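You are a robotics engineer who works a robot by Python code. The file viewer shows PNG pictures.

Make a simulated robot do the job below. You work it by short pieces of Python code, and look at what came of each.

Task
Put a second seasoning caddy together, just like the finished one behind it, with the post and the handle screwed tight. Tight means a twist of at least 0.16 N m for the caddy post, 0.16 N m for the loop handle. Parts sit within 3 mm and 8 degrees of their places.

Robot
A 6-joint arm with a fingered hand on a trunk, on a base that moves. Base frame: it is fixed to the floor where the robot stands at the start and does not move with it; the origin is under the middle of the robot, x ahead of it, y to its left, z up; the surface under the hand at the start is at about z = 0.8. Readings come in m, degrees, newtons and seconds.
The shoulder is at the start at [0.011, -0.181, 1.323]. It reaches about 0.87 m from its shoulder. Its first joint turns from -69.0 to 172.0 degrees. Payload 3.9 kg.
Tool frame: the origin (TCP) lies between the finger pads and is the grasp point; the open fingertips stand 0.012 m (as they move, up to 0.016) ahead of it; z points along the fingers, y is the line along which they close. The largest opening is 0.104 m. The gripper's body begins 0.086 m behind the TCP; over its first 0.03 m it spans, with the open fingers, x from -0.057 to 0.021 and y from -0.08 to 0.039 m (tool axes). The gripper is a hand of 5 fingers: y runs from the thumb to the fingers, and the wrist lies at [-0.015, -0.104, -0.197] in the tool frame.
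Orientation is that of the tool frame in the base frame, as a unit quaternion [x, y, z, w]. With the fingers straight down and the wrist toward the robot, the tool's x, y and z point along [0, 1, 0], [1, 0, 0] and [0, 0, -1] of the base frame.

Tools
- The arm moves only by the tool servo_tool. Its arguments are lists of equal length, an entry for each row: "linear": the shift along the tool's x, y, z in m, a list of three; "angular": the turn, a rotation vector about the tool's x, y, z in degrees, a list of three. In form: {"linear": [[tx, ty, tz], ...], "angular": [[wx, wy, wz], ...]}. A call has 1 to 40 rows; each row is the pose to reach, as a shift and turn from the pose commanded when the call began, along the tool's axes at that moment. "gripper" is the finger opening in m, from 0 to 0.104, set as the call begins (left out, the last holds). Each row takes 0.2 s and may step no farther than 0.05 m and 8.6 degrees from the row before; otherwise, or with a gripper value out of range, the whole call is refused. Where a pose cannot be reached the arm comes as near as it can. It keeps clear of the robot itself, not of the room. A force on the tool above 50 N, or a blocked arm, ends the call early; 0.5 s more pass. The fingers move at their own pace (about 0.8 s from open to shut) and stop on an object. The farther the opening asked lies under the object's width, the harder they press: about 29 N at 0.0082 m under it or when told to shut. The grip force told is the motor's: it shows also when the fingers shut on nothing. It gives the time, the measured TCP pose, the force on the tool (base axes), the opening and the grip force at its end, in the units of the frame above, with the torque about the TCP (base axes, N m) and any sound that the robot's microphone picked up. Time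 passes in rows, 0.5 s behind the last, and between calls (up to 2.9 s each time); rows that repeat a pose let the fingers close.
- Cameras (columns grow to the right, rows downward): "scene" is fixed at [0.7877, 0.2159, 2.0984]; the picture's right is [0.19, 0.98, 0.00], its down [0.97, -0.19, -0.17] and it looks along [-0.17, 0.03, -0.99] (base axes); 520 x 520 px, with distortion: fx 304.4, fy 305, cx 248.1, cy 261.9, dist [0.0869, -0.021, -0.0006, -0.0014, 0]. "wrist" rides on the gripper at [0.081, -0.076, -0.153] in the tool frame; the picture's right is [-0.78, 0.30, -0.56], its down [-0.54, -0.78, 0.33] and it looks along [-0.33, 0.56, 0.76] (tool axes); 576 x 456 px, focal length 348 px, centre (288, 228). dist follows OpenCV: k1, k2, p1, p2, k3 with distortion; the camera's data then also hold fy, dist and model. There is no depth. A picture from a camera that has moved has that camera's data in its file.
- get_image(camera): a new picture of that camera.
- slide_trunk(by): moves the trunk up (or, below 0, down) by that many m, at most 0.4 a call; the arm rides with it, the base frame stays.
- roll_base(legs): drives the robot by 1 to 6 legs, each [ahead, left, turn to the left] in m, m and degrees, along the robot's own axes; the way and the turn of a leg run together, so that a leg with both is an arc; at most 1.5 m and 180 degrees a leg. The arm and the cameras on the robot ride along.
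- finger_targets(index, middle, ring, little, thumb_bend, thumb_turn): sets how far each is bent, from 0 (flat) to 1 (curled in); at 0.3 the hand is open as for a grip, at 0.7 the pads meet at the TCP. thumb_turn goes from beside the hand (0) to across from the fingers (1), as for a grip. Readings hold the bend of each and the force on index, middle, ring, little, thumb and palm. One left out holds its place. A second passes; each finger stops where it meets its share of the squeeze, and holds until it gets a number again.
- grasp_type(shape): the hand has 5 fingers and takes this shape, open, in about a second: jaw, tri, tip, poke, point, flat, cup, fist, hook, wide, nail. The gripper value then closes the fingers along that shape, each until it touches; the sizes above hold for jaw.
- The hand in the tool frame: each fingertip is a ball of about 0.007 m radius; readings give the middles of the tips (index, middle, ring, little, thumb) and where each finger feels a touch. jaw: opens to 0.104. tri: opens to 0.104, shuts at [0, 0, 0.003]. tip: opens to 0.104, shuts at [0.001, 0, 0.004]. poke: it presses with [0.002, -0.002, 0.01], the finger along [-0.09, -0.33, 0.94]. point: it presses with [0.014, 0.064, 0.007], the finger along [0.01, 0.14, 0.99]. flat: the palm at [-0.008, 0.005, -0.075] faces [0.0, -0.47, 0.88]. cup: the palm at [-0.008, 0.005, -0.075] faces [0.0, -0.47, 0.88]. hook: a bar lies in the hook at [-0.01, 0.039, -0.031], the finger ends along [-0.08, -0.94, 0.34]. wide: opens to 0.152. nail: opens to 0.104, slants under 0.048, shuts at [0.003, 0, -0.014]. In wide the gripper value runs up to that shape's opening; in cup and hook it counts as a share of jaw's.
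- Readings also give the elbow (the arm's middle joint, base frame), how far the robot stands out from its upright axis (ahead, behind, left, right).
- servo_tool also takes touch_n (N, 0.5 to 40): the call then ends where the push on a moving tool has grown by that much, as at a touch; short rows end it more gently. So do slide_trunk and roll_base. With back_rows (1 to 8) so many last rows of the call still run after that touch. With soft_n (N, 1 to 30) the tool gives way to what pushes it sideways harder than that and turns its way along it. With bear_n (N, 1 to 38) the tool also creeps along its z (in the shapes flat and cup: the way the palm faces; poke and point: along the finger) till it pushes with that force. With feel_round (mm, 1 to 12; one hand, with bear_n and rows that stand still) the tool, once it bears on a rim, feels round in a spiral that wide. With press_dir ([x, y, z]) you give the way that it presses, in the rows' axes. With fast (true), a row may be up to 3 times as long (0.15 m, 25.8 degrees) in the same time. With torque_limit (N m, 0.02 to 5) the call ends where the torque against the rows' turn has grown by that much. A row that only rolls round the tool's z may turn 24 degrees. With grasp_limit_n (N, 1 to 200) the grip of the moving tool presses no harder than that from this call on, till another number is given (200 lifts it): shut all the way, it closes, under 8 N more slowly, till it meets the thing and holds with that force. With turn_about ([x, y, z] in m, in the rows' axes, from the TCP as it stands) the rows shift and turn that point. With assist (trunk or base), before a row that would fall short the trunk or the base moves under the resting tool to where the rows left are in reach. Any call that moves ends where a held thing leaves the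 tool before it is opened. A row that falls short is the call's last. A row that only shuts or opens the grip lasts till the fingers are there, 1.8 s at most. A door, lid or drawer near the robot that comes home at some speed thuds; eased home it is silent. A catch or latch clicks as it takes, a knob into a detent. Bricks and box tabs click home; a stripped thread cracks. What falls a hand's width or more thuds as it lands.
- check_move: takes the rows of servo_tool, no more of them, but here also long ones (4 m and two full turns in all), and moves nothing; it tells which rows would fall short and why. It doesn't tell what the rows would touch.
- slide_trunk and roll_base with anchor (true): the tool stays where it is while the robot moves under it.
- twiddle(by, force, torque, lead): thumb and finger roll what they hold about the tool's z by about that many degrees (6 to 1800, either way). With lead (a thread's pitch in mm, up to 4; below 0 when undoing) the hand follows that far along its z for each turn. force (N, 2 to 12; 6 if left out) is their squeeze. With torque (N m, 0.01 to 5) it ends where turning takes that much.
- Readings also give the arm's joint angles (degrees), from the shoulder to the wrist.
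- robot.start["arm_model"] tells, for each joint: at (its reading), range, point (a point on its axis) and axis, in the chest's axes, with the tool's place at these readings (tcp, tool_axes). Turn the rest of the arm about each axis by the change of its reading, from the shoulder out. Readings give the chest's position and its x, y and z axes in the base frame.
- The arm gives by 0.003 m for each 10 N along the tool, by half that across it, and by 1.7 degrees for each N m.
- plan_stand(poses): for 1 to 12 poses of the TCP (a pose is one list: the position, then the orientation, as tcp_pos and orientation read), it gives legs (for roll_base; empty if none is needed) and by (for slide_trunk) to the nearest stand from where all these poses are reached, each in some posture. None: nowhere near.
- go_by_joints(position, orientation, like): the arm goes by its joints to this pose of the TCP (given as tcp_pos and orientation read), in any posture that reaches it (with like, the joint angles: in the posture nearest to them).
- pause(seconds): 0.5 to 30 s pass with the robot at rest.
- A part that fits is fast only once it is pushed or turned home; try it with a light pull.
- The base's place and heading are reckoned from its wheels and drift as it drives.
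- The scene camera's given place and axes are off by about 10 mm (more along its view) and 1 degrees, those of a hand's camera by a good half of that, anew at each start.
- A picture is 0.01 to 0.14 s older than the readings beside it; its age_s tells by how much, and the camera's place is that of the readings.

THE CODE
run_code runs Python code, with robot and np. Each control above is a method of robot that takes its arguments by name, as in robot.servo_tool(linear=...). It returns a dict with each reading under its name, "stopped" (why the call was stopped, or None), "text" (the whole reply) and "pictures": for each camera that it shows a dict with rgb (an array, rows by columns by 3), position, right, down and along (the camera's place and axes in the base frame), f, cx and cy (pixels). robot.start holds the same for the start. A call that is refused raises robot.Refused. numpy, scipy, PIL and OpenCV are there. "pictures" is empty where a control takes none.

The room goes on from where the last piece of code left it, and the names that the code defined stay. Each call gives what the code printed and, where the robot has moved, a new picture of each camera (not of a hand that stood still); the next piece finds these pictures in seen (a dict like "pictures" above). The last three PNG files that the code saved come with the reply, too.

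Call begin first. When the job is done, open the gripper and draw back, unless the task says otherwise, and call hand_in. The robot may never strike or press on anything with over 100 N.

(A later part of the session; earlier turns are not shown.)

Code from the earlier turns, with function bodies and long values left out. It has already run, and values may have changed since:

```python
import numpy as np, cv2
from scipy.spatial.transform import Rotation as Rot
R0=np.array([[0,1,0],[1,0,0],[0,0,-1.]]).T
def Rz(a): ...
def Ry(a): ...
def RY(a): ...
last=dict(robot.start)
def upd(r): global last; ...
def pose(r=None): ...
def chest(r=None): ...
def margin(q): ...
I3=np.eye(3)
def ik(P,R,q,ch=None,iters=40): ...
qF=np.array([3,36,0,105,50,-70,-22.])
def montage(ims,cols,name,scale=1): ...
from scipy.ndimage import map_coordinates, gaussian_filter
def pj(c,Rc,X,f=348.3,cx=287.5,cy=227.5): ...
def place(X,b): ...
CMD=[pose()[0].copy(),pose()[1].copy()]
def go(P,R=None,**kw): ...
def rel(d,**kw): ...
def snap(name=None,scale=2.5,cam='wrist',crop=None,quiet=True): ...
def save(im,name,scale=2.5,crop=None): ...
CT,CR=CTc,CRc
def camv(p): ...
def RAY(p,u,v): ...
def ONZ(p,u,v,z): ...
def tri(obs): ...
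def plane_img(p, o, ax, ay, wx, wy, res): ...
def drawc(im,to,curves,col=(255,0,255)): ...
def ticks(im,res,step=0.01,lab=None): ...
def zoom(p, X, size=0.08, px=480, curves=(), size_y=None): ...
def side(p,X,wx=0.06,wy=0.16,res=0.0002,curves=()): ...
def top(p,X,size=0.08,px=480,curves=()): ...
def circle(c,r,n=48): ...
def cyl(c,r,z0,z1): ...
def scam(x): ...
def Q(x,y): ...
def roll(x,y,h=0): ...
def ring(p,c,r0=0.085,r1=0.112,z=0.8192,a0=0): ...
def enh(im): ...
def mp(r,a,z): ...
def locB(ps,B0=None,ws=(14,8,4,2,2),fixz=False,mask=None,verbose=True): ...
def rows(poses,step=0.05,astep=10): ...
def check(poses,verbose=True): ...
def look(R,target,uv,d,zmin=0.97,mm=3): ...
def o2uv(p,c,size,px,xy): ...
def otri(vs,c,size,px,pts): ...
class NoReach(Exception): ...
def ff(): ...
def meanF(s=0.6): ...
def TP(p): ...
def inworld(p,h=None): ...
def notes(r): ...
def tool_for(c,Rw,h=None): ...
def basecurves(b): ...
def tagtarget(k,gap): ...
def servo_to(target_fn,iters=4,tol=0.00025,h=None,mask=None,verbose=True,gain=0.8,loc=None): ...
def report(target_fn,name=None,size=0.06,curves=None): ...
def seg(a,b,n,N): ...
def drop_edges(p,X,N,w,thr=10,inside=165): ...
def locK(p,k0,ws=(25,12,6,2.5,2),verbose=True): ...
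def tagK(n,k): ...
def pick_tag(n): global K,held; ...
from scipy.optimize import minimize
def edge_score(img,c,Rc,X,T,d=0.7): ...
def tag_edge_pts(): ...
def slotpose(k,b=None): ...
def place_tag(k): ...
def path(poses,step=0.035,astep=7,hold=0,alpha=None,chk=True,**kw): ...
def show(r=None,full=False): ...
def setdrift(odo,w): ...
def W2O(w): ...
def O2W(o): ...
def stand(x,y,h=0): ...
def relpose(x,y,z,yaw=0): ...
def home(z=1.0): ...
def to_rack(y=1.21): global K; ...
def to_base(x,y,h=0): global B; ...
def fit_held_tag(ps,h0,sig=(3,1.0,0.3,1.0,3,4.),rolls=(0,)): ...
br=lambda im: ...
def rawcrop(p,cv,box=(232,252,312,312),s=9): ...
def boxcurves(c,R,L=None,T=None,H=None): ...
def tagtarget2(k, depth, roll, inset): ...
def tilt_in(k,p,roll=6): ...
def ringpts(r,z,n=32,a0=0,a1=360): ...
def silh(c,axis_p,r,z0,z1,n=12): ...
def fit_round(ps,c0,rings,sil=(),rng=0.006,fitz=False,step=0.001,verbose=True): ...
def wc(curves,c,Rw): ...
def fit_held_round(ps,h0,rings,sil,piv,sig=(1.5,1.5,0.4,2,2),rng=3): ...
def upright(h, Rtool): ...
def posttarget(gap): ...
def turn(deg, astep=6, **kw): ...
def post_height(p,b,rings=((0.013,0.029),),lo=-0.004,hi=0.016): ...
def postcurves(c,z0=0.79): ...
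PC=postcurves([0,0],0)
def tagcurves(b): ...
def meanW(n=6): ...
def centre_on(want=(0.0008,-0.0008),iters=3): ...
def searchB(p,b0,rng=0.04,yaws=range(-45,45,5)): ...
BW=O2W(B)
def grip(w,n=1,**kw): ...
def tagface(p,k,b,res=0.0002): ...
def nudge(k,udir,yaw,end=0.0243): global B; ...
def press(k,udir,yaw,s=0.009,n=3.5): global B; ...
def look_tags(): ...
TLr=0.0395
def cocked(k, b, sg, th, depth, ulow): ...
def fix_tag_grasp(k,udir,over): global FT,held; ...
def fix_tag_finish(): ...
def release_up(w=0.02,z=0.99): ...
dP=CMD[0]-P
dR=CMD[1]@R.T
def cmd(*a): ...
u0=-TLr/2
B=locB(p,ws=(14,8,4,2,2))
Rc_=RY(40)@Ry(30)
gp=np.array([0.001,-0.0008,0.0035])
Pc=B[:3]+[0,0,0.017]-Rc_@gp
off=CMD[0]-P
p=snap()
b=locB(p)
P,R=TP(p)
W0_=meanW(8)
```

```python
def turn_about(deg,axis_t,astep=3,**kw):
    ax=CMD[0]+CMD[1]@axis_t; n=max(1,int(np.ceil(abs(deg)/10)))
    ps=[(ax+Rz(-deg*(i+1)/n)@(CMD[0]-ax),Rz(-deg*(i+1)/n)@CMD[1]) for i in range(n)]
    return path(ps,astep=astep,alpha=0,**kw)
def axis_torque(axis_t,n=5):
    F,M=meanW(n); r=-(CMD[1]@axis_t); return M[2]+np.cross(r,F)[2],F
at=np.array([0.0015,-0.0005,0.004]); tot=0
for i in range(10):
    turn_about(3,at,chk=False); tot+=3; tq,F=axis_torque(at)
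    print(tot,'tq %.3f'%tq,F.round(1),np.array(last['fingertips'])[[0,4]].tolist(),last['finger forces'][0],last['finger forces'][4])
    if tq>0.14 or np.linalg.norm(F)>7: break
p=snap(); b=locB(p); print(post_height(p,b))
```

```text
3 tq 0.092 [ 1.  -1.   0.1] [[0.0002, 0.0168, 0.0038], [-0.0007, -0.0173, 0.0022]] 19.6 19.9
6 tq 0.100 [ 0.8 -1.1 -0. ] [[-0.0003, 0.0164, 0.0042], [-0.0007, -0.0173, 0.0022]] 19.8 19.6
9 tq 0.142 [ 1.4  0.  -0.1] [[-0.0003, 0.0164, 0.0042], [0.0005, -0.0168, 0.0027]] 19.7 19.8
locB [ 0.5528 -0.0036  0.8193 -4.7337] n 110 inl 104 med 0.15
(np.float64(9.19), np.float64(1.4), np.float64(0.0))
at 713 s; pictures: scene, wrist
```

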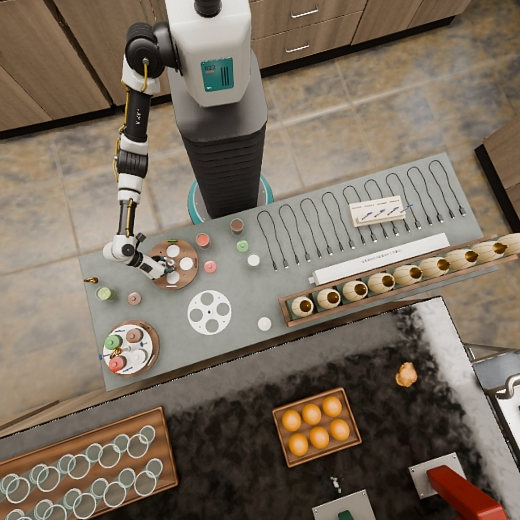

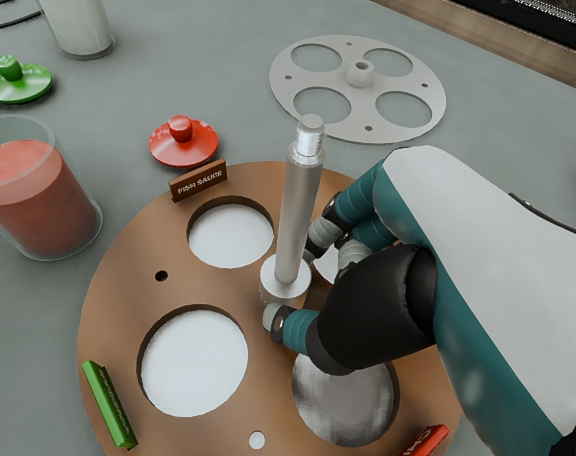

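```python
for i in range(14):
    turn_about(2,at,chk=False); tot+=2; tq,F=axis_torque(at,8)
    print(tot,'tq %.3f'%tq,F.round(1),np.array(last['fingertips'])[[0,4]].tolist(),last['finger forces'][0],last['finger forces'][4],notes(last))
    if tq>0.215 or np.linalg.norm(F)>7: break
print(axis_torque(at,12))
p=snap(); b=locB(p); print(post_height(p,b))
```

```text
11 tq 0.151 [ 1.5 -1.6  0.1] [[-0.0003, 0.0164, 0.0042], [0.0005, -0.0168, 0.0027]] 19.9 20.5 []
13 tq 0.106 [ 2.4 -2.4  0.1] [[0.0021, 0.0171, 0.0045], [0.0014, -0.0172, 0.0036]] 19.9 18.8 []
15 tq 0.151 [ 2.4 -1.6  0. ] [[0.0002, 0.0172, 0.0043], [0.0016, -0.0172, 0.0035]] 20.2 18.4 []
17 tq 0.171 [0.3 0.7 0. ] [[0.0001, 0.0176, 0.0039], [0.0002, -0.0168, 0.0027]] 19.9 18.5 []
19 tq 0.175 [ 1.   3.  -0.1] [[0.0001, 0.0176, 0.0039], [0.0002, -0.0168, 0.0027]] 20.8 18.9 []
21 tq 0.206 [ 0.5  3.1 -0. ] [[0.0001, 0.0176, 0.0039], [0.0005, -0.0165, 0.0031]] 20.9 19.3 []
23 tq 0.226 [0.5 3.1 0. ] [[0.0001, 0.0176, 0.0039], [0.0005, -0.0165, 0.0031]] 20.7 19.3 []
(np.float64(0.22460694457467284), array([0.3833, 1.2433, 0.0283]))
locB [ 0.5518 -0.0038  0.8203 -4.6986] n 120 inl 112 med 0.17
(np.float64(9.63), np.float64(1.0), np.float64(0.0))
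at 751 s; pictures: scene, wrist
```

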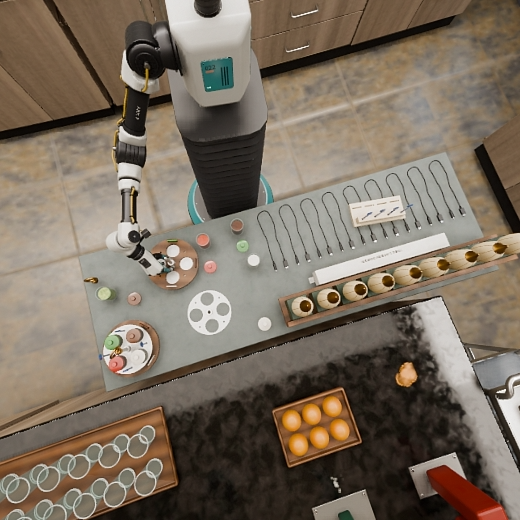

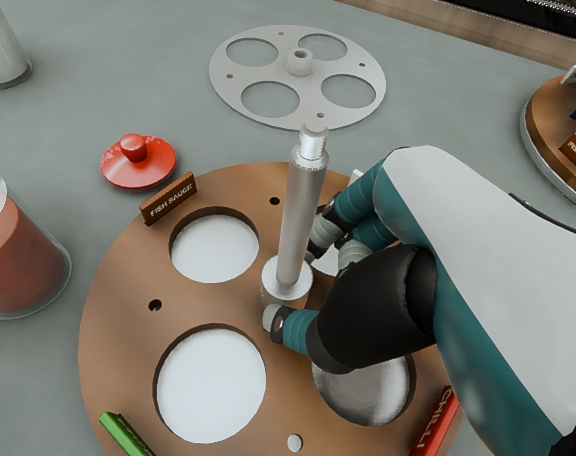

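```python
turn_about(-1.5,at,chk=False); print(axis_torque(at,4))
grip(0.046,n=3); print(meanF(),last['finger forces'])
rel([0,0,0.03],step=0.006,touch_n=3)
assert not last['stopped']
go([CMD[0][0],CMD[0][1],0.97],touch_n=3); assert not last['stopped']
home(1.02)
stand(0.14,0.27,0)
go(W2O([0.60,-0.06,1.02]),RY(15),hold=2); p=snap(); B=locB(p,ws=(14,8,4,2,2)); setdrift(B,BW)
PL=W2O([0.7495,0.091,0.80])
vpl=[p]
for R,uv,d in [(RY(30),(170,200),0.26),(RY(-10),(170,200),0.26)]:
    q=look(R,PL,uv,d,0.97)
    if q: vpl.append(q)
montage([top(q,PL,0.2,480) for q in vpl],3,'a.png')
```

```text
(np.float64(0.15998634455607205), array([ 0.675 , -1.33  , -0.1625]))
[-0.05  0.02  0.16] [0.0, 0.0, 0.0, 0.0, 0.0, 0.1]
base [0.1516, 0.2629, 4.1] None []
locB [ 0.5527 -0.0034  0.8192 -4.8446] n 142 inl 131 med 0.18
at 773 s; pictures: scene, wrist, a.png
```

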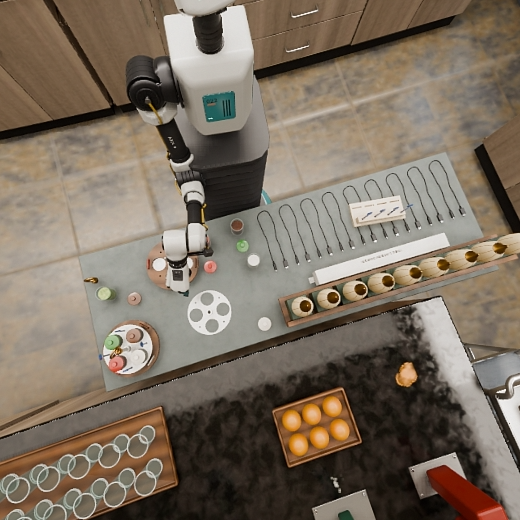

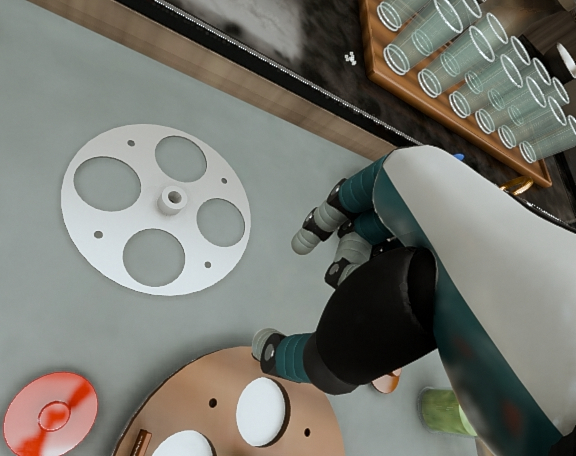

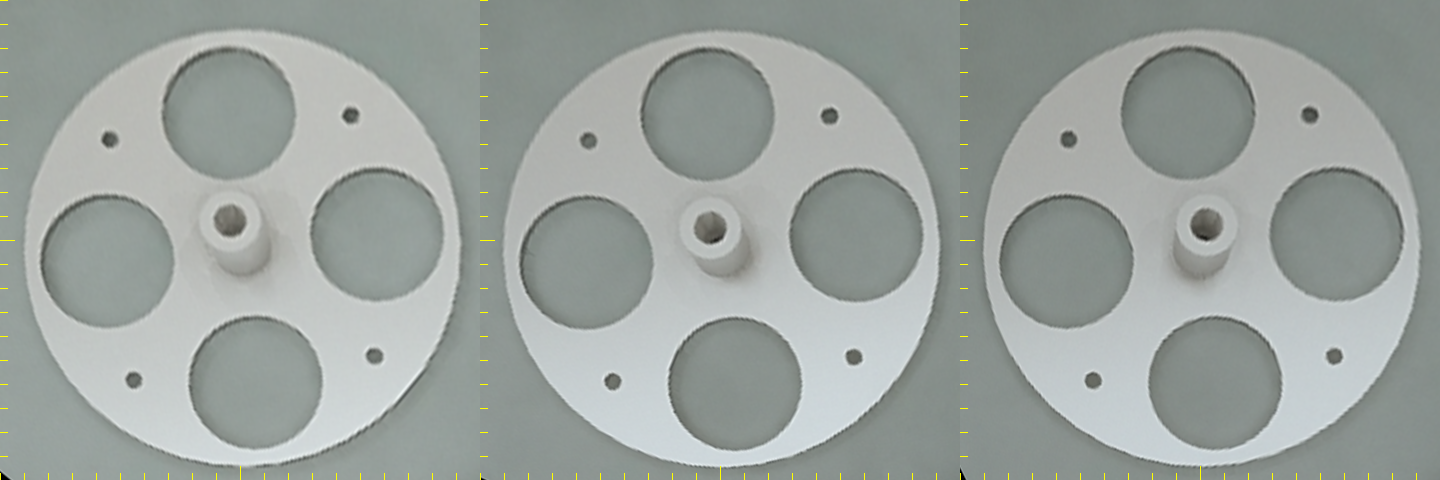

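```python
def plate_pts():
    P=[];T=[];K=[]
    def add(c,r,n,k):
        X,t=ringpts(r,0,n); P.append(X+c);T.append(t);K.append(np.full(n,k))
    add(np.zeros(3),0.0905,72,0)
    for k in range(4): add(Rz(90*k)@[0.056,0,0],0.0278,32,1); add(Rz(45+90*k)@[0.071,0,0],0.0035,8,2)
    return np.vstack(P),np.vstack(T),np.concatenate(K)
PX,PT,PK=plate_pts()
def fit_plate(ps,x0,rng=0.004,yr=3,fixz=False,verbose=True):
    imgs=[gaussian_filter(p['rgb'].astype(float),(0.6,0.6,0)) for p in ps]; cams=[camv(p) for p in ps]; x0=np.array(x0,float); sc=np.array([1e-3,1e-3,0 if fixz else 1e-3,1])
    def cost(x):
        b=x0+np.array(x)*sc; X=place(PX,b); T=PT@Rz(b[3]).T
        return -np.mean([edge_score(im,c,Rc,X,T).mean() for im,(c,Rc) in zip(imgs,cams)])
    g=np.arange(-rng,rng+1e-9,0.001)*1e3
    st=min([(cost([a,b,0,y]),a,b,y) for a in g for b in g for y in np.arange(-yr,yr+0.1,1.5)]); s0=np.array([st[1],st[2],0,st[3]])
    s=minimize(cost,s0,method='Nelder-Mead',options=dict(xatol=0.02,fatol=1e-3,initial_simplex=s0+np.vstack([np.zeros(4),np.eye(4)*0.6])))
    b=x0+s.x*sc
    if verbose: print('plate',b,'score %.1f'%-s.fun)
    return b
PLp=fit_plate(vpl,[PL[0]-0.003,PL[1],0.80,5.7]); PLW=O2W(PLp); print(PLW)
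print(fit_round(vpl,PLp[:3]+[0,0,0.02],[(0.012,0),(0.0065,0)],rng=0.001,fitz=True))
def chest_at(x,y,h,dz=0):
    cp,cR=chest(); bx,by,bh=last['robot x, y, heading']; o=W2O([x,y,0,h]); Rr=Rz(o[3]-bh)
    return (np.array([o[0],o[1],dz])+Rr@(cp-[bx,by,0]),Rr@cR)
def margins(poses,st):
    ch=chest_at(*st); out=[]
    for P,R in poses:
        q,e=ik(P,R,qF,ch); out.append((int(margin(q)),int(q[1]),int(q[3])) if e<1e-3 else None)
    return out
for st in ((0.13,0.40,0),(0.13,0.40,0,-0.1)):
  for yaw in (-60,-40,-20,0,20):
    R=RY(yaw)@Ry(30); R2=Rz(-10.5)@R
    print(st,yaw,margins([(PLp[:3]+[0,0,0.015],R),(PLp[:3]+[0,0,0.19],R),(B[:3]+[0,0,0.17],R2),(B[:3]+[0,0,0.045],R2)],st))
```

```text
plate [0.7704 0.131  0.8011 5.7429] score 8.8
[0.7454 0.0904 0.8011 1.5373]
fit [0.7711 0.1311 0.817 ] shift [ 0.7  0.1 -4.1] score 7.2
[0.7711 0.1311 0.817 ]
(0.13, 0.4, 0) -60 [(26, 3, 46), (26, 3, 82), (20, 44, 123), (43, 25, 100)]
(0.13, 0.4, 0) -40 [(30, 7, 51), (34, 11, 86), None, (43, 35, 100)]
(0.13, 0.4, 0) -20 [(36, 13, 47), (41, 18, 83), None, (42, 44, 99)]
(0.13, 0.4, 0) 0 [None, (45, 23, 72), None, (47, 52, 94)]
(0.13, 0.4, 0) 20 [None, (36, 23, 48), (35, 86, 97), (60, 52, 80)]
(0.13, 0.4, 0, -0.1) -60 [(26, 3, 71), (27, 4, 91), None, (24, 38, 119)]
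(0.13, 0.4, 0, -0.1) -40 [(32, 9, 75), (34, 13, 95), None, (27, 63, 116)]
(0.13, 0.4, 0, -0.1) -20 [(39, 16, 72), (35, 21, 92), None, None]
(0.13, 0.4, 0, -0.1) 0 [(43, 20, 59), (33, 25, 81), None, (20, 82, 94)]
(0.13, 0.4, 0, -0.1) 20 [None, (25, 25, 62), None, (46, 75, 95)]
at 773 s; pictures: none, as the robot has not moved
```

```python
home(1.02); stand(0.13,0.41,0); grip(0.044)
PLp=W2O(PLW); Rp_=RY(-25)@Ry(30)
Pc=PLp[:3]+[0,0,0.0105]-Rp_@gp
path([(Pc+[-0.05,0,0.19],Rp_),(Pc+[0,0,0.08],Rp_)],hold=2); p=snap(); PLp=fit_plate([p],PLp,rng=0.007)
Pc=PLp[:3]+[0,0,0.0105]-Rp_@gp; go(Pc+[0,0,0.025],hold=2); p=snap(); PLp=fit_plate([p],PLp,rng=0.002); show()
def platecurves():
    out=[circle([0,0,0],0.0905,100),circle([0,0,0],0.012),circle([0,0,0.018],0.012),circle([0,0,0.018],0.0065)]
    for k in range(4): out+=[circle(Rz(90*k)@[0.056,0,0],0.0278),circle(Rz(45+90*k)@[0.071,0,0],0.0035,16)]
    return out
PLC=platecurves()
montage([zoom(p,PLp[:3]+[0,0,0.01],0.07,500,cv) for cv in ([],wc(PLC,PLp[:3],Rz(PLp[3])))],2,'a.png')
```

```text
base [0.136, 0.4055, 4.4] None []
plate [0.769  0.1327 0.8024 5.7303] score 7.5
plate [0.7702 0.132  0.8015 5.7773] score 6.6
t 781.4 P [0.7688 0.1291 0.8399] rpy [ 30.2   0.3 -24.9] F [-0.6, -0.8, -0.6] M [0.06, -0.05, 0.02] w 0.0435 g 0.0 q [26, 14, 0, 58, 26, -40, 25]
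at 781 s; pictures: scene, wrist, a.png
```

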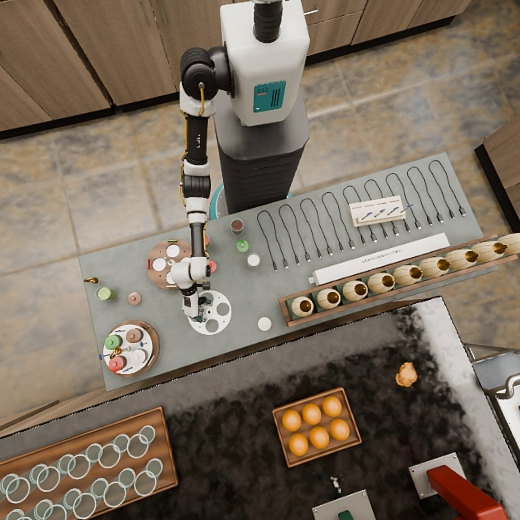

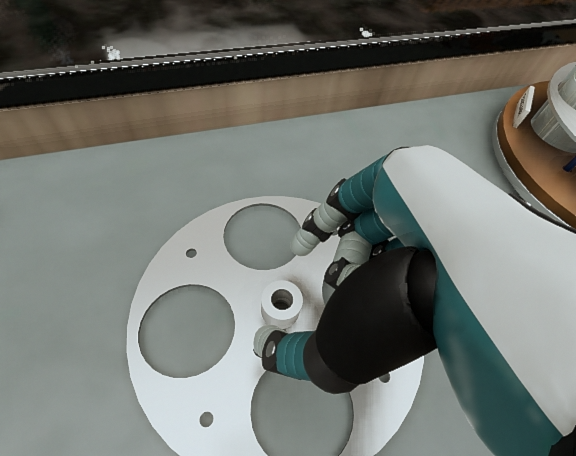

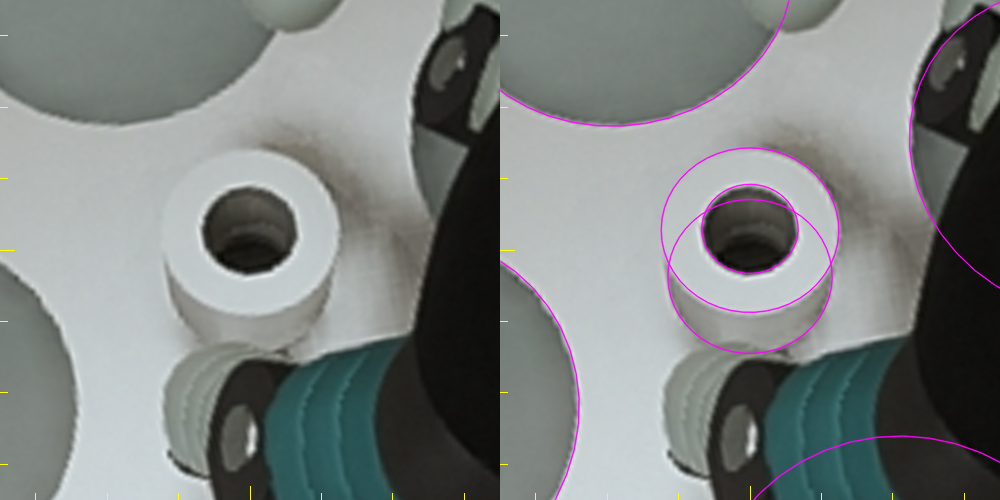

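```python
off=CMD[0]-TP(p)[0]; go(PLp[:3]+[0,0,0.011]-Rp_@gp+off,touch_n=3,hold=2,alpha=0); assert not last['stopped']
p0=snap(); PLp=fit_plate([p0],PLp,rng=0.002); P,R=TP(p0); t=R.T@(PLp[:3]+[0,0,0.011]-P); print('hub in tool',t)
d=R@(t-gp); d[2]=0
if np.linalg.norm(d)>0.0007:
    rel(d*0.9,hold=2,alpha=0); p0=snap(); PLp=fit_plate([p0],PLp,rng=0.002); P,R=TP(p0); print('hub in tool',R.T@(PLp[:3]+[0,0,0.011]-P))
grip(0.0,n=4,grasp_limit_n=12); ff(); print(last.get('touch'),meanF())
h0=dict(c=R.T@(PLp[:3]-P),R=R.T@Rz(PLp[3]),tip=np.array([0,0,-0.004]))
rel([0,0,0.03],step=0.006,hold=2); print(meanF()); p1=snap()
def fit_held_plate(ps,h0):
    imgs=[gaussian_filter(p['rgb'].astype(float),(0.6,0.6,0)) for p in ps]; piv=np.array([0,0,0.011]); 
    X=np.vstack([PX,ringpts(0.0064,0.018,16)[0],ringpts(0.012,0.018,16)[0]]);T=np.vstack([PT,ringpts(1,0,16)[1],ringpts(1,0,16)[1]])
    uv=pj(CT,CR,h0['c']+X@h0['R'].T); ok=(uv[:,0]>5)&(uv[:,1]>5)&(uv[:,1]<450)&~((uv[:,0]>305)&(uv[:,1]>190)&(uv[:,1]<380))&(uv[:,0]<400); X,T=X[ok],T[ok]
    def mk(x):
        R=h0['R']@Rot.from_rotvec(np.radians(x[3:])).as_matrix()
        return dict(c=h0['c']+h0['R']@(piv+x[:3]*1e-3)-R@piv,R=R,tip=h0['tip'])
    sig=np.array([2,2,1,3,3,4.])
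    def cost(x):
        h=mk(x); return -np.mean([edge_score(im,CT,CR,h['c']+X@h['R'].T,T@h['R'].T).mean() for im in imgs])+0.05*np.sum((x/sig)**2)
    st=sorted([(cost(np.array([a,b,0,c_,d,e])),a,b,c_,d,e) for a in (-1.5,0,1.5) for b in (-1.5,0,1.5) for c_ in (-3,-1.5,0,1.5,3) for d in (-3,-1.5,0,1.5,3) for e in (-4,-2,0,2,4)])[:4]
    best=min([minimize(cost,np.array([a,b,0,c_,d,e],float),method='Powell',options=dict(xtol=0.01,ftol=1e-5)) for _,a,b,c_,d,e in st],key=lambda s:s.fun)
    print('held fit',best.x.round(2),round(best.fun,2)); return mk(best.x)
held=fit_held_plate([p1],h0)
save(zoom(p1,inworld(p1)[0],0.2,800,wc(PLC,*inworld(p1))),'a.png',1)
```

```text
plate [0.7695 0.1322 0.8024 5.8097] score 6.0
hub in tool [ 0.0014 -0.0006  0.0038]
w 0.0192 g 5.1 ff [5.5, 0.0, 0.0, 0.0, 4.6, 0.0] tips [[0.0001, 0.0149, 0.0042], [-0.0072, -0.0041, -0.0543], [0.0003, -0.0184, 0.003]]
[[0.0006, 0.0114, 0.004], None, None, None, [0.001, -0.0119, 0.0029]] [ 0.97 -0.04  0.21]
  >> ['stopped in row 5: the held thing left the tool']
  [sync] dev 0.0103 0.2
[-0.09 -0.36 -0.07]
held fit [-1.36 -1.55 -0.65 -4.7   5.73 -0.3 ] -3.73
at 788 s; pictures: scene, wrist, a.png
```

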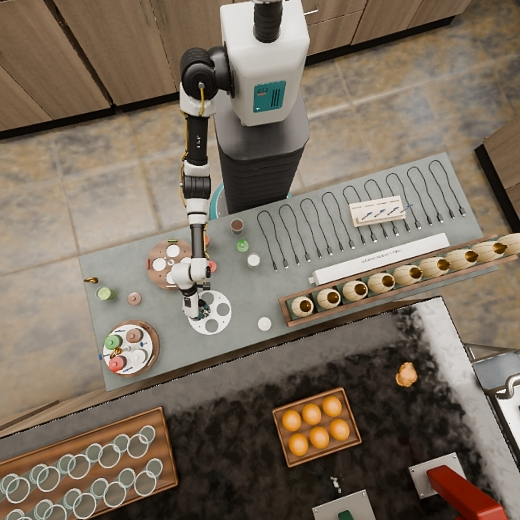

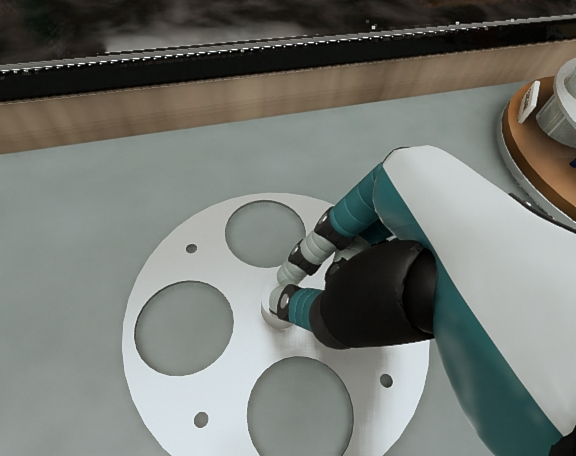

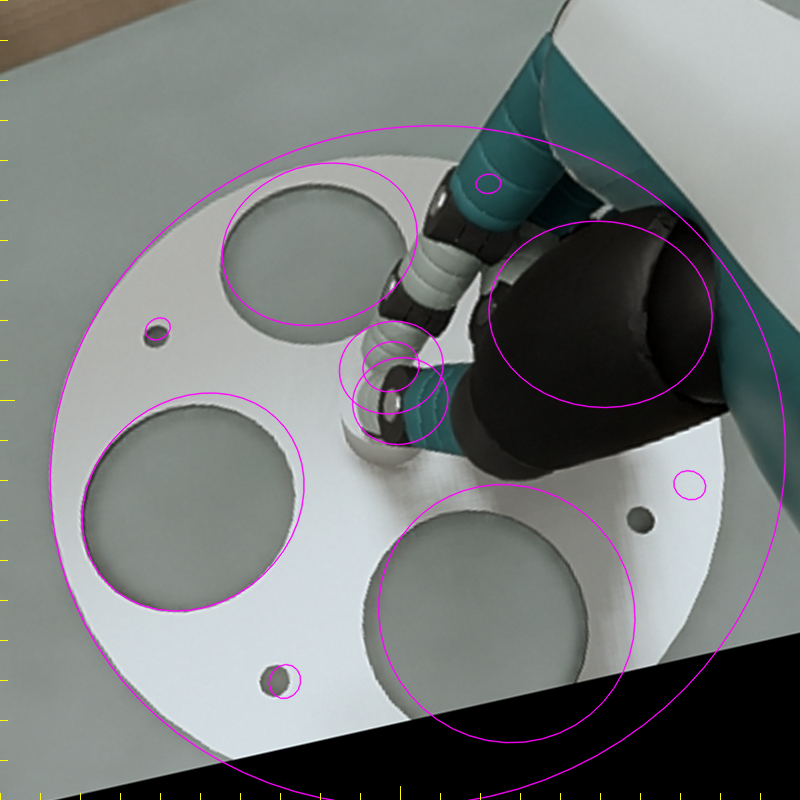

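```python
grip(0.044,n=2); p=snap(); PLp=fit_plate([p],PLp,rng=0.004)
off=CMD[0]-TP(p)[0]; go(PLp[:3]+[0,0,0.0095]-Rp_@gp+off,touch_n=3,hold=2,alpha=0); assert not last['stopped']
p0=snap(); PLp=fit_plate([p0],PLp,rng=0.002); P,R=TP(p0); t=R.T@(PLp[:3]+[0,0,0.0095]-P); print('hub in tool',t)
grip(0.0,n=6,grasp_limit_n=20); ff(); print(last.get('touch'))
for i in range(3): print(meanF(),last['grip_force'],last['gripper_width'])
```

```text
plate [0.7694 0.1327 0.8019 4.1563] score 6.5
  >> ['stopped in row 3: the force on the tool changed by as much as was asked']
  [sync] dev 0.0020 0.2
Traceback (most recent call last):
  File "code93", line 3, in <module>
    off=CMD[0]-TP(p)[0]; go(PLp[:3]+[0,0,0.0095]-Rp_@gp+off,touch_n=3,hold=2,alpha=0); assert not last['stopped']
                                                                                              ^^^^^^^^^^^^^^^^^^^
AssertionError
at 791 s; pictures: scene, wrist
```

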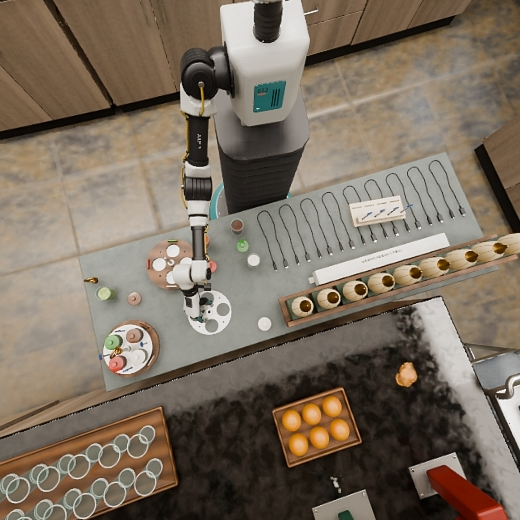

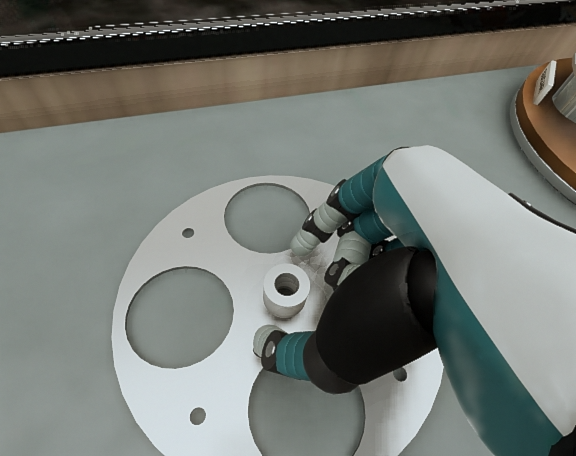

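```python
print(last['finger forces'],last.get('touch'),last['contact_force']); print(meanF(),last['finger forces'],last.get('touch'))
p0=snap(); PLp=fit_plate([p0],PLp,rng=0.002); P,R=TP(p0); print([(P+R@t-PLp[:3]).round(4).tolist() for t in last['fingertips']])
```

```text
[0.7, 0.0, 0.0, 0.1, 0.1, 0.0] [[-0.0049, 0.0315, 0.0113], None, None, None, None] [-1.1, 0.7, 0.7]
[ 0.   -0.28  0.79] [0.7, 0.0, 0.0, 0.0, 0.2, 0.1] [[-0.0047, 0.0317, 0.0106], None, None, None, None]
plate [0.7698 0.1325 0.8022 4.1073] score 6.4
[[0.0266, -0.0133, 0.0101], [-0.017, -0.0296, 0.0488], [-0.0269, -0.0446, 0.0486], [-0.0334, -0.0555, 0.0484], [-0.0268, 0.0111, 0.0108]]
at 792 s; pictures: scene, wrist
```

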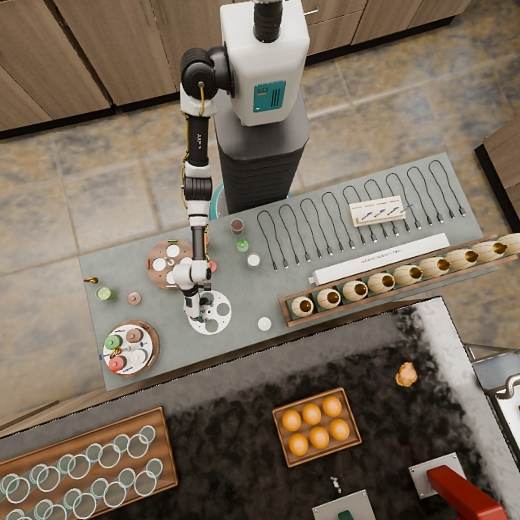

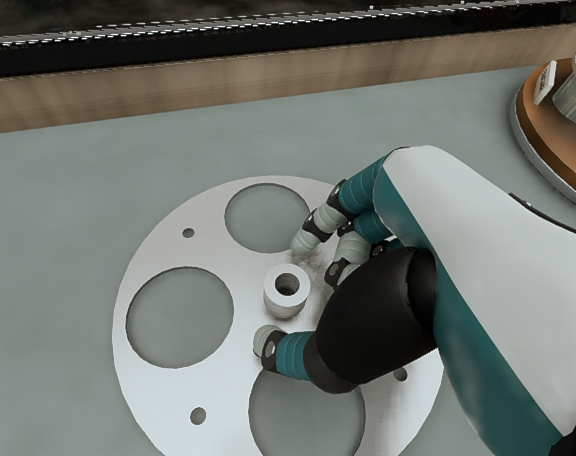

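```python
rel([0,0.0005,0.0018],hold=2,alpha=0); print(meanF(),last['finger forces'])
p0=snap(); PLp=fit_plate([p0],PLp,rng=0.002); P,R=TP(p0); t=R.T@(PLp[:3]+[0,0,0.0115]-P); print('hub in tool',t)
grip(0.0,n=6,grasp_limit_n=20); ff(); print(last.get('touch'))
for i in range(3): print(meanF(),last['grip_force'],last['gripper_width'])
```

```text
[-0.02  0.34 -0.44] [0.0, 0.0, 0.1, 0.0, 0.0, 0.0]
plate [0.7695 0.1325 0.8017 4.1881] score 6.1
hub in tool [ 0.0004 -0.001   0.0033]
w 0.0154 g 20.4 ff [18.1, 0.0, 0.1, 0.1, 18.0, 0.0] tips [[0.0005, 0.0139, 0.0036], [-0.0085, -0.0022, -0.0577], [-0.0001, -0.0169, 0.0027]]
[[0.0005, 0.0096, 0.0037], None, None, None, [0.0007, -0.0118, 0.0025]]
[-0.49 -0.71 -0.26] 19.9 0.0154
[-0.1   0.06 -0.03] 19.7 0.0154
[ 0.17 -0.13 -0.27] 20.3 0.0154
at 798 s; pictures: scene, wrist
```

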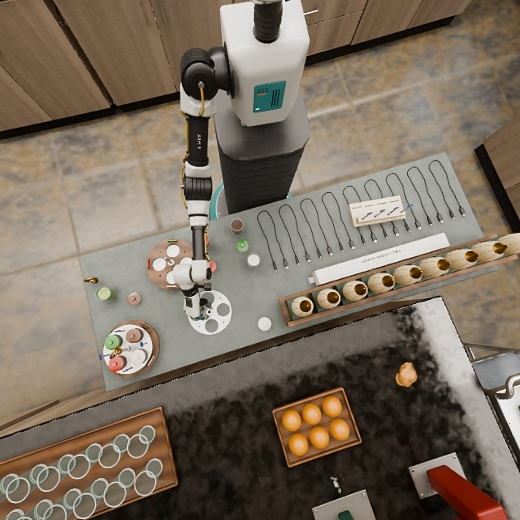

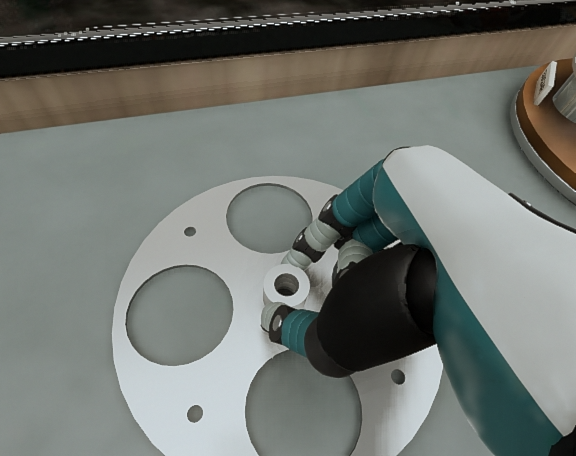

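```python
p0=snap(); PLp=fit_plate([p0],PLp,rng=0.002); P,R=TP(p0)
h0=dict(c=R.T@(PLp[:3]-P),R=R.T@Rz(PLp[3]),tip=np.array([0,0,-0.004]))
rel([0,0,0.008],step=0.002,hold=2); print(meanF()); ff()
if not last['stopped'] and last['gripper_width']>0.012:
    rel([0,0,0.02],step=0.004,hold=2); print(meanF()); ff()
p1=snap(); held=fit_held_plate([p1],h0)
save(zoom(p1,inworld(p1)[0],0.2,700,wc(PLC,*inworld(p1))),'a.png',1)
```

```text
plate [0.769  0.1336 0.802  2.9092] score 6.9
[-0.04  0.19 -3.89]
w 0.0154 g 19.8 ff [17.9, 0.0, 0.0, 0.0, 17.9, 0.0] tips [[0.0005, 0.0139, 0.0036], [-0.0085, -0.0022, -0.0577], [0.0021, -0.0173, 0.0033]]
[ 0.19  0.34 -3.48]
w 0.0154 g 19.9 ff [18.0, 0.0, 0.0, 0.0, 17.9, 0.0] tips [[0.0005, 0.0139, 0.0036], [-0.0085, -0.0022, -0.0577], [0.0021, -0.0173, 0.0033]]
held fit [-0.07  0.23 -0.06  1.32  0.52 -1.85] -8.56
at 802 s; pictures: scene, wrist, a.png
```

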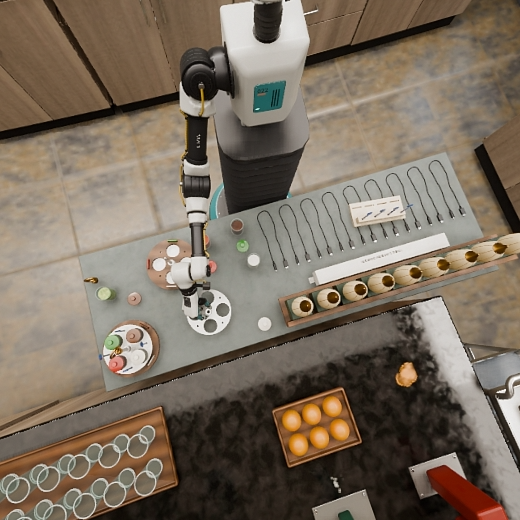

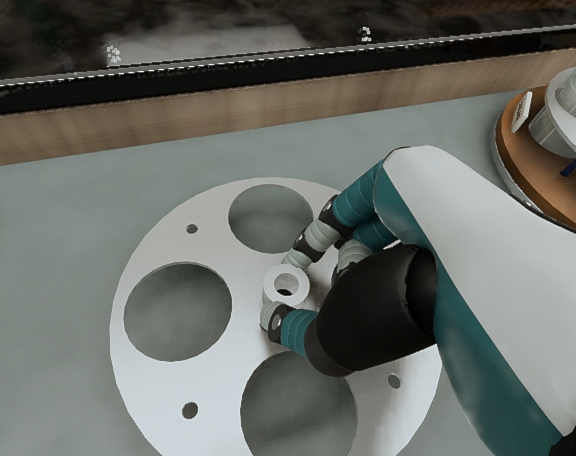

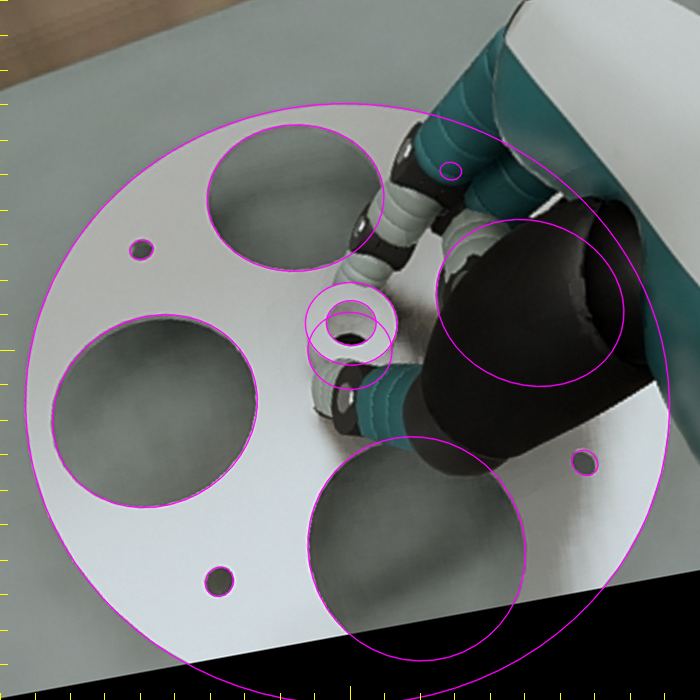

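```python
go([CMD[0][0]-0.03,CMD[0][1]-0.02,0.995],step=0.015); ff()
stand(0.02,0.27,0); ff()
p=snap(); h1=held; held=fit_held_plate([p],h1)
Rpl=Rz(B[3])
Pt,Rt=tool_for(W2O([0.47,-0.13,0.98]),Rz(20)@Rpl); print(Pt,Rot.from_matrix(Rt@R0.T).as_euler('xyz',degrees=True))
Pt,Rt=tool_for(W2O([0.47,-0.13,0.98]),Rpl)
go(Pt,Rt,step=0.015,astep=3,hold=2); p=snap(); B=locB(p,W2O(BW),ws=(10,6,4,2,2)); show()
save(zoom(p,B[:3],0.3,700,basecurves(B)+wc(PC,B[:3]+[0,0,0.001],I3)),'a.png',1)
```

```text
w 0.0153 g 19.9 ff [17.8, 0.0, 0.0, 0.0, 17.7, 0.1] tips [[0.0005, 0.0139, 0.0036], [-0.0085, -0.0022, -0.0577], [0.0003, -0.0164, 0.0032]]
base [0.0306, 0.2552, 4.4] None []
w 0.0154 g 19.7 ff [18.7, 0.0, 0.0, 0.0, 18.6, 0.1] tips [[0.0005, 0.0139, 0.0036], [-0.0085, -0.0022, -0.0577], [0.0003, -0.0164, 0.0032]]
held fit [ 0.32 -0.22 -0.51  0.    0.38  0.11] -8.7
[ 0.5122 -0.1118  0.9946] [ 29.3692  -1.1431 -10.6891]
locB [ 0.5534 -0.001   0.8196 -4.5895] n 118 inl 112 med 0.12
t 811.2 P [ 0.5108 -0.113   0.9946] rpy [ 29.6  -1.  -30.6] F [0.0, 0.8, -3.9] M [-0.01, -0.03, -0.01] w 0.0154 g 19.9 q [-15, 55, 0, 114, 30, -46, 73]
at 811 s; pictures: scene, wrist, a.png
```

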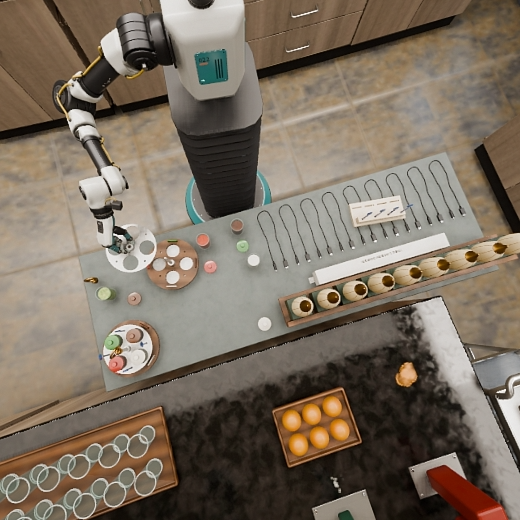

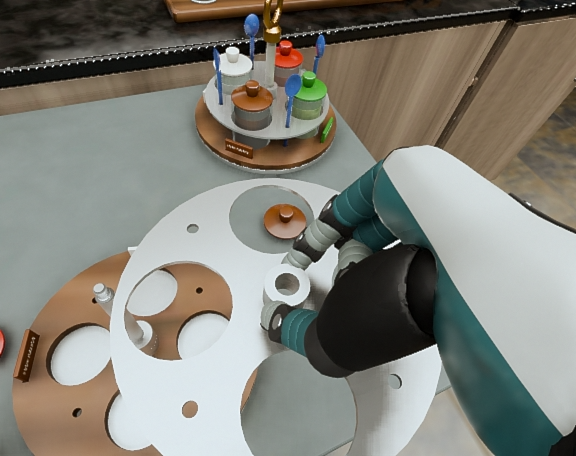

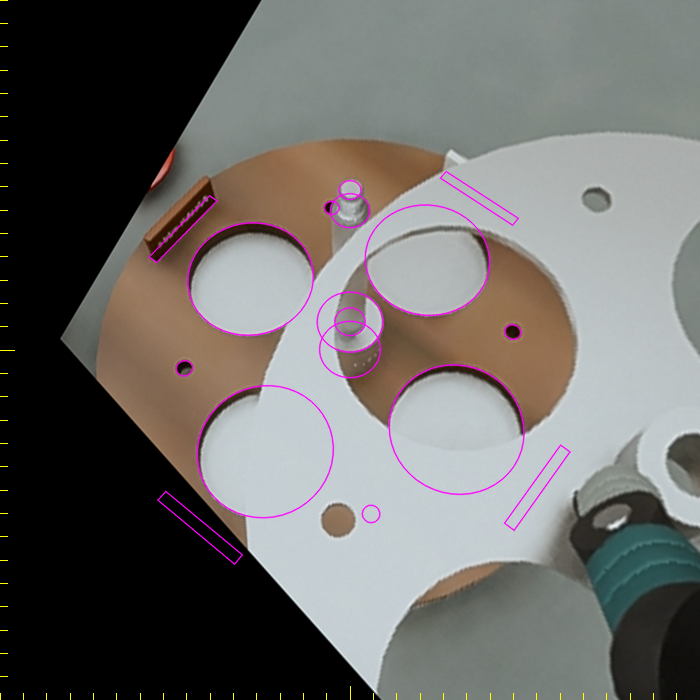

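```python
setdrift(B,BW); B1=B.copy()
def platetarget(z): return lambda b:(np.array([b[0],b[1],b[2]+z]),Rz(b[3]))
Pt,Rt=tool_for(*platetarget(0.136)(B))
path([(Pt+[0,0,0.025],Rt),(Pt,Rt)],step=0.015,hold=3); p=snap(); held=fit_held_plate([p],held)
b=locB(p,ws=(4,2,2)); P,R=TP(p); c,Rw=inworld(p); print('bore bottom - axis (old B, new b)',(c+Rw@held['tip']-B[:3]),(c+Rw@held['tip']-b[:3]),Rot.from_matrix(Rw).as_euler('xyz',degrees=True))
save(zoom(p,c,0.2,800,[(cv,(0,255,255)) for cv in basecurves(b)+wc(PC,b[:3]+[0,0,0.001],I3)]+wc(PLC,c,Rw)),'a.png',1)
```

```text
held fit [-0.14 -0.5  -0.27  0.42 -0.57  0.84] -8.39
locB [ 0.5538  0.0002  0.8195 -4.5826] n 71 inl 64 med 0.13
bore bottom - axis (old B, new b) [ 0.0006 -0.0001  0.1307] [ 0.0002 -0.0012  0.1309] [ 0.6102 -0.589  -3.9232]
at 814 s; pictures: scene, wrist, a.png
```

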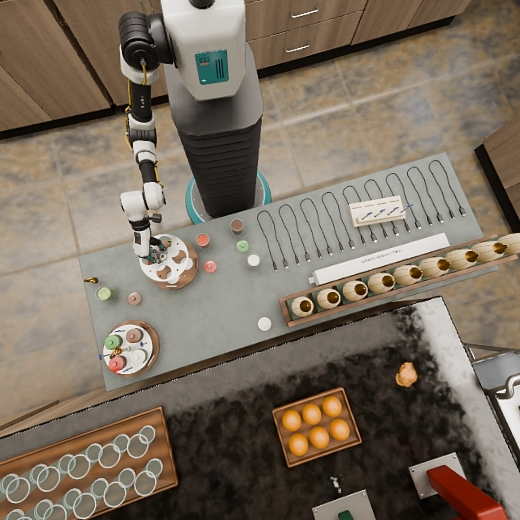

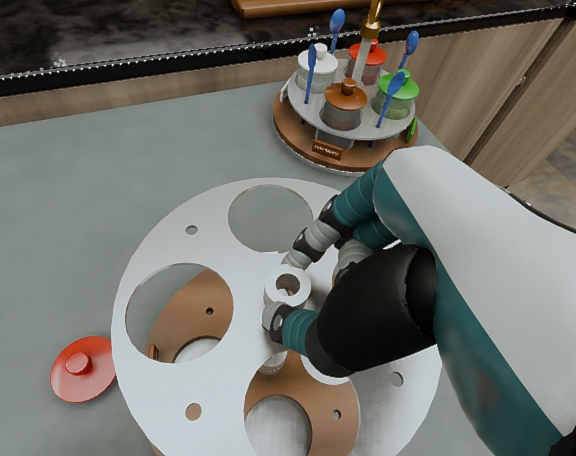

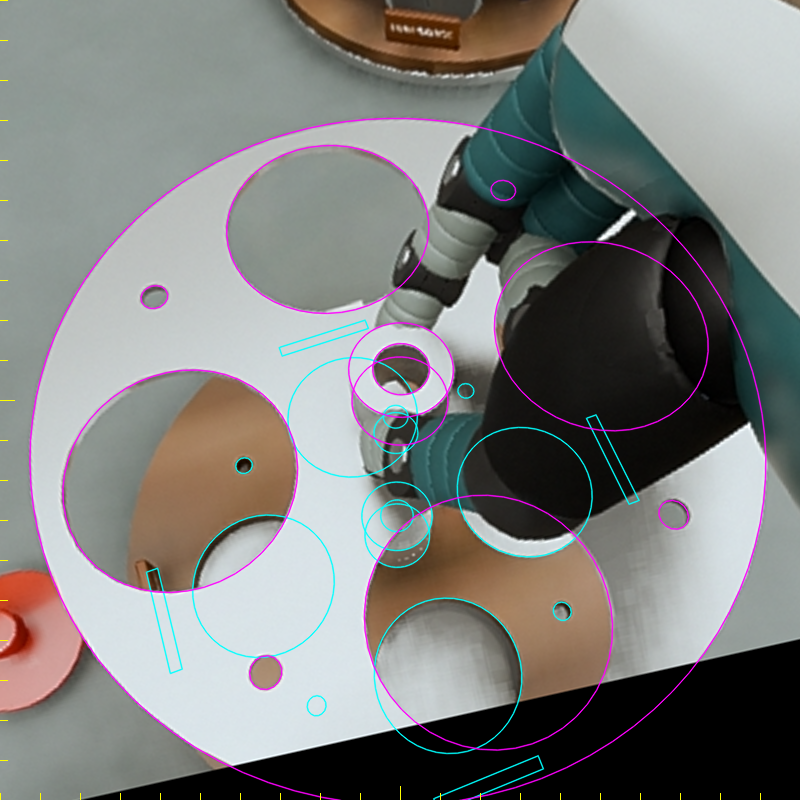

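```python
def plate_state(refit=True):
    global held
    p=snap(); b=locB(p,ws=(3,2,2),verbose=False); p['B']=b
    if refit: held=fit_held_plate([p],held)
    c,Rw=inworld(p); e=Rot.from_matrix(Rz(-b[3])@Rw).as_euler('xyz',degrees=True); d=c-b[:3]
    print('plate rel. base mm',(d*1e3).round(2),'deg',e.round(2),'B',b); return p,d,e
p=servo_to(platetarget(0.133),4,tol=0.0004,loc=lambda p:locB(p,ws=(3,2,2),verbose=False))
print(meanF())
rel([0,0,-0.012],step=0.002,touch_n=3,chk=False); print(meanF()); p,d,e=plate_state()
```

```text
err mm [-0.13  1.22 -1.91] deg [-0.56  0.63 -0.66]
  err mm [-0.12  0.05 -0.55] deg [-0.58  0.65 -0.62]
[-0.08 -0.15 -3.77]
[ 0.04  0.01 -3.29]
held fit [ 0.14  0.33 -0.09  0.51  0.39 -1.28] -8.45
plate rel. base mm [  0.65   1.15 122.07] deg [ 1.14 -0.17 -0.62] B [ 0.554  -0.0001  0.8192 -4.5325]
at 817 s; pictures: scene, wrist
```

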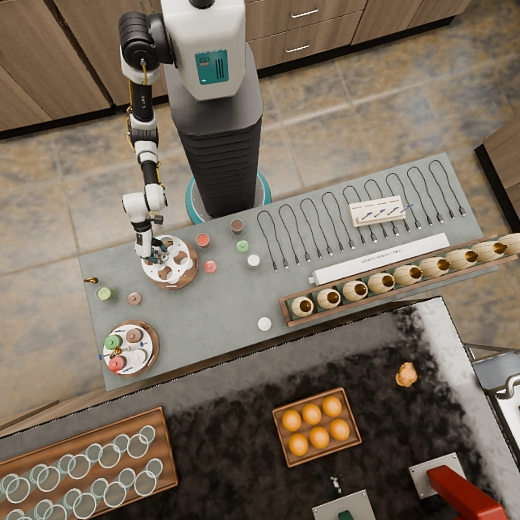

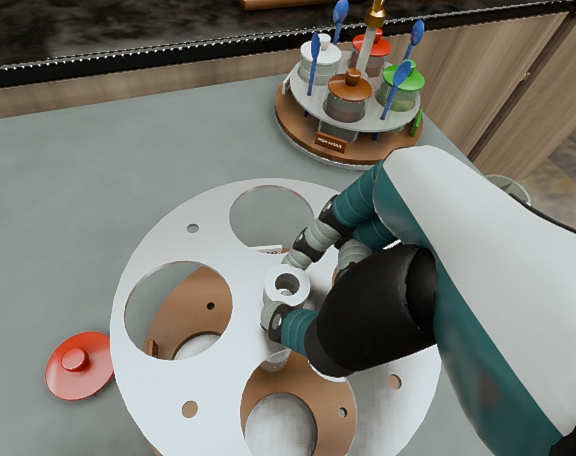

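```python
p=servo_to(platetarget(0.1215),4,tol=0.0003,loc=lambda p:locB(p,ws=(3,2,2),verbose=False))
rel([0,0,-0.018],step=0.0015,touch_n=3,chk=False); print(meanF()); p,d,e=plate_state()
```

```text
err mm [-0.68 -1.23 -0.54] deg [-1.12  0.26  0.62]
  err mm [0.14 0.69 0.48] deg [ 0.4   0.07 -0.14]
  err mm [0.22 0.72 0.45] deg [ 0.37  0.12 -0.14]
  err mm [ 0.19 -0.56  0.22] deg [ 0.35  0.1  -0.11]
[ 0.2   0.38 -3.48]
held fit [-0.31 -0.38  0.07 -0.22  0.48 -1.07] -8.34
plate rel. base mm [ -0.03   0.27 104.29] deg [-0.56  0.34 -0.95] B [ 0.5542 -0.0006  0.8194 -4.5396]
at 823 s; pictures: scene, wrist
```

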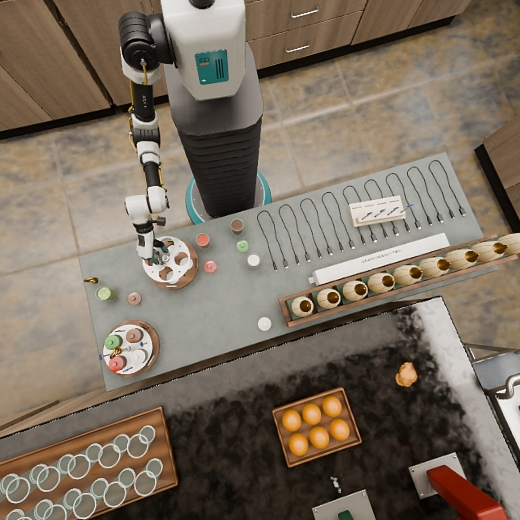

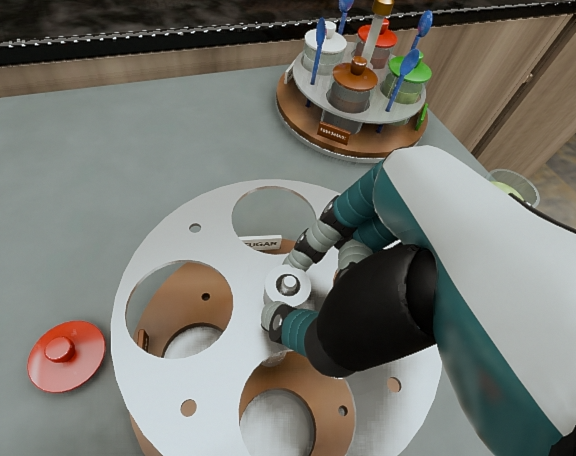

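```python
for i in range(6):
    rel([0,0,-0.016],step=0.002,touch_n=3.5,chk=False,alpha=0); st=last['stopped']; F=meanF(); print(i,F,pose()[0])
    if st: break
    if np.linalg.norm(F[:2])>1.0: rel([F[0]*0.00015,F[1]*0.00015,0],hold=1,chk=False,alpha=0)
p,d,e=plate_state()
```

```text
0 [ 1.16 -0.23 -3.93] [ 0.5534 -0.0012  0.9224]
1 [ 0.4  -0.24 -3.58] [ 0.5534 -0.0017  0.9047]
2 [ 0.64  0.11 -3.57] [ 0.5523 -0.0012  0.8921]
3 [ 1.27  0.57 -3.12] [ 0.553  -0.0011  0.873 ]
  >> ['stopped in row 6: the force on the tool changed by as much as was asked']
  [sync] dev 0.0099 0.2
4 [ 1.02 -0.1  -0.74] [ 0.5525 -0.0018  0.8678]
held fit [ 0.01  0.03 -0.99  0.41 -0.84 -0.29] -7.87
plate rel. base mm [-1.38  1.68 21.91] deg [-0.18 -0.49 -3.54] B [ 0.5548 -0.002   0.8298 -2.1672]
at 837 s; pictures: scene, wrist
```

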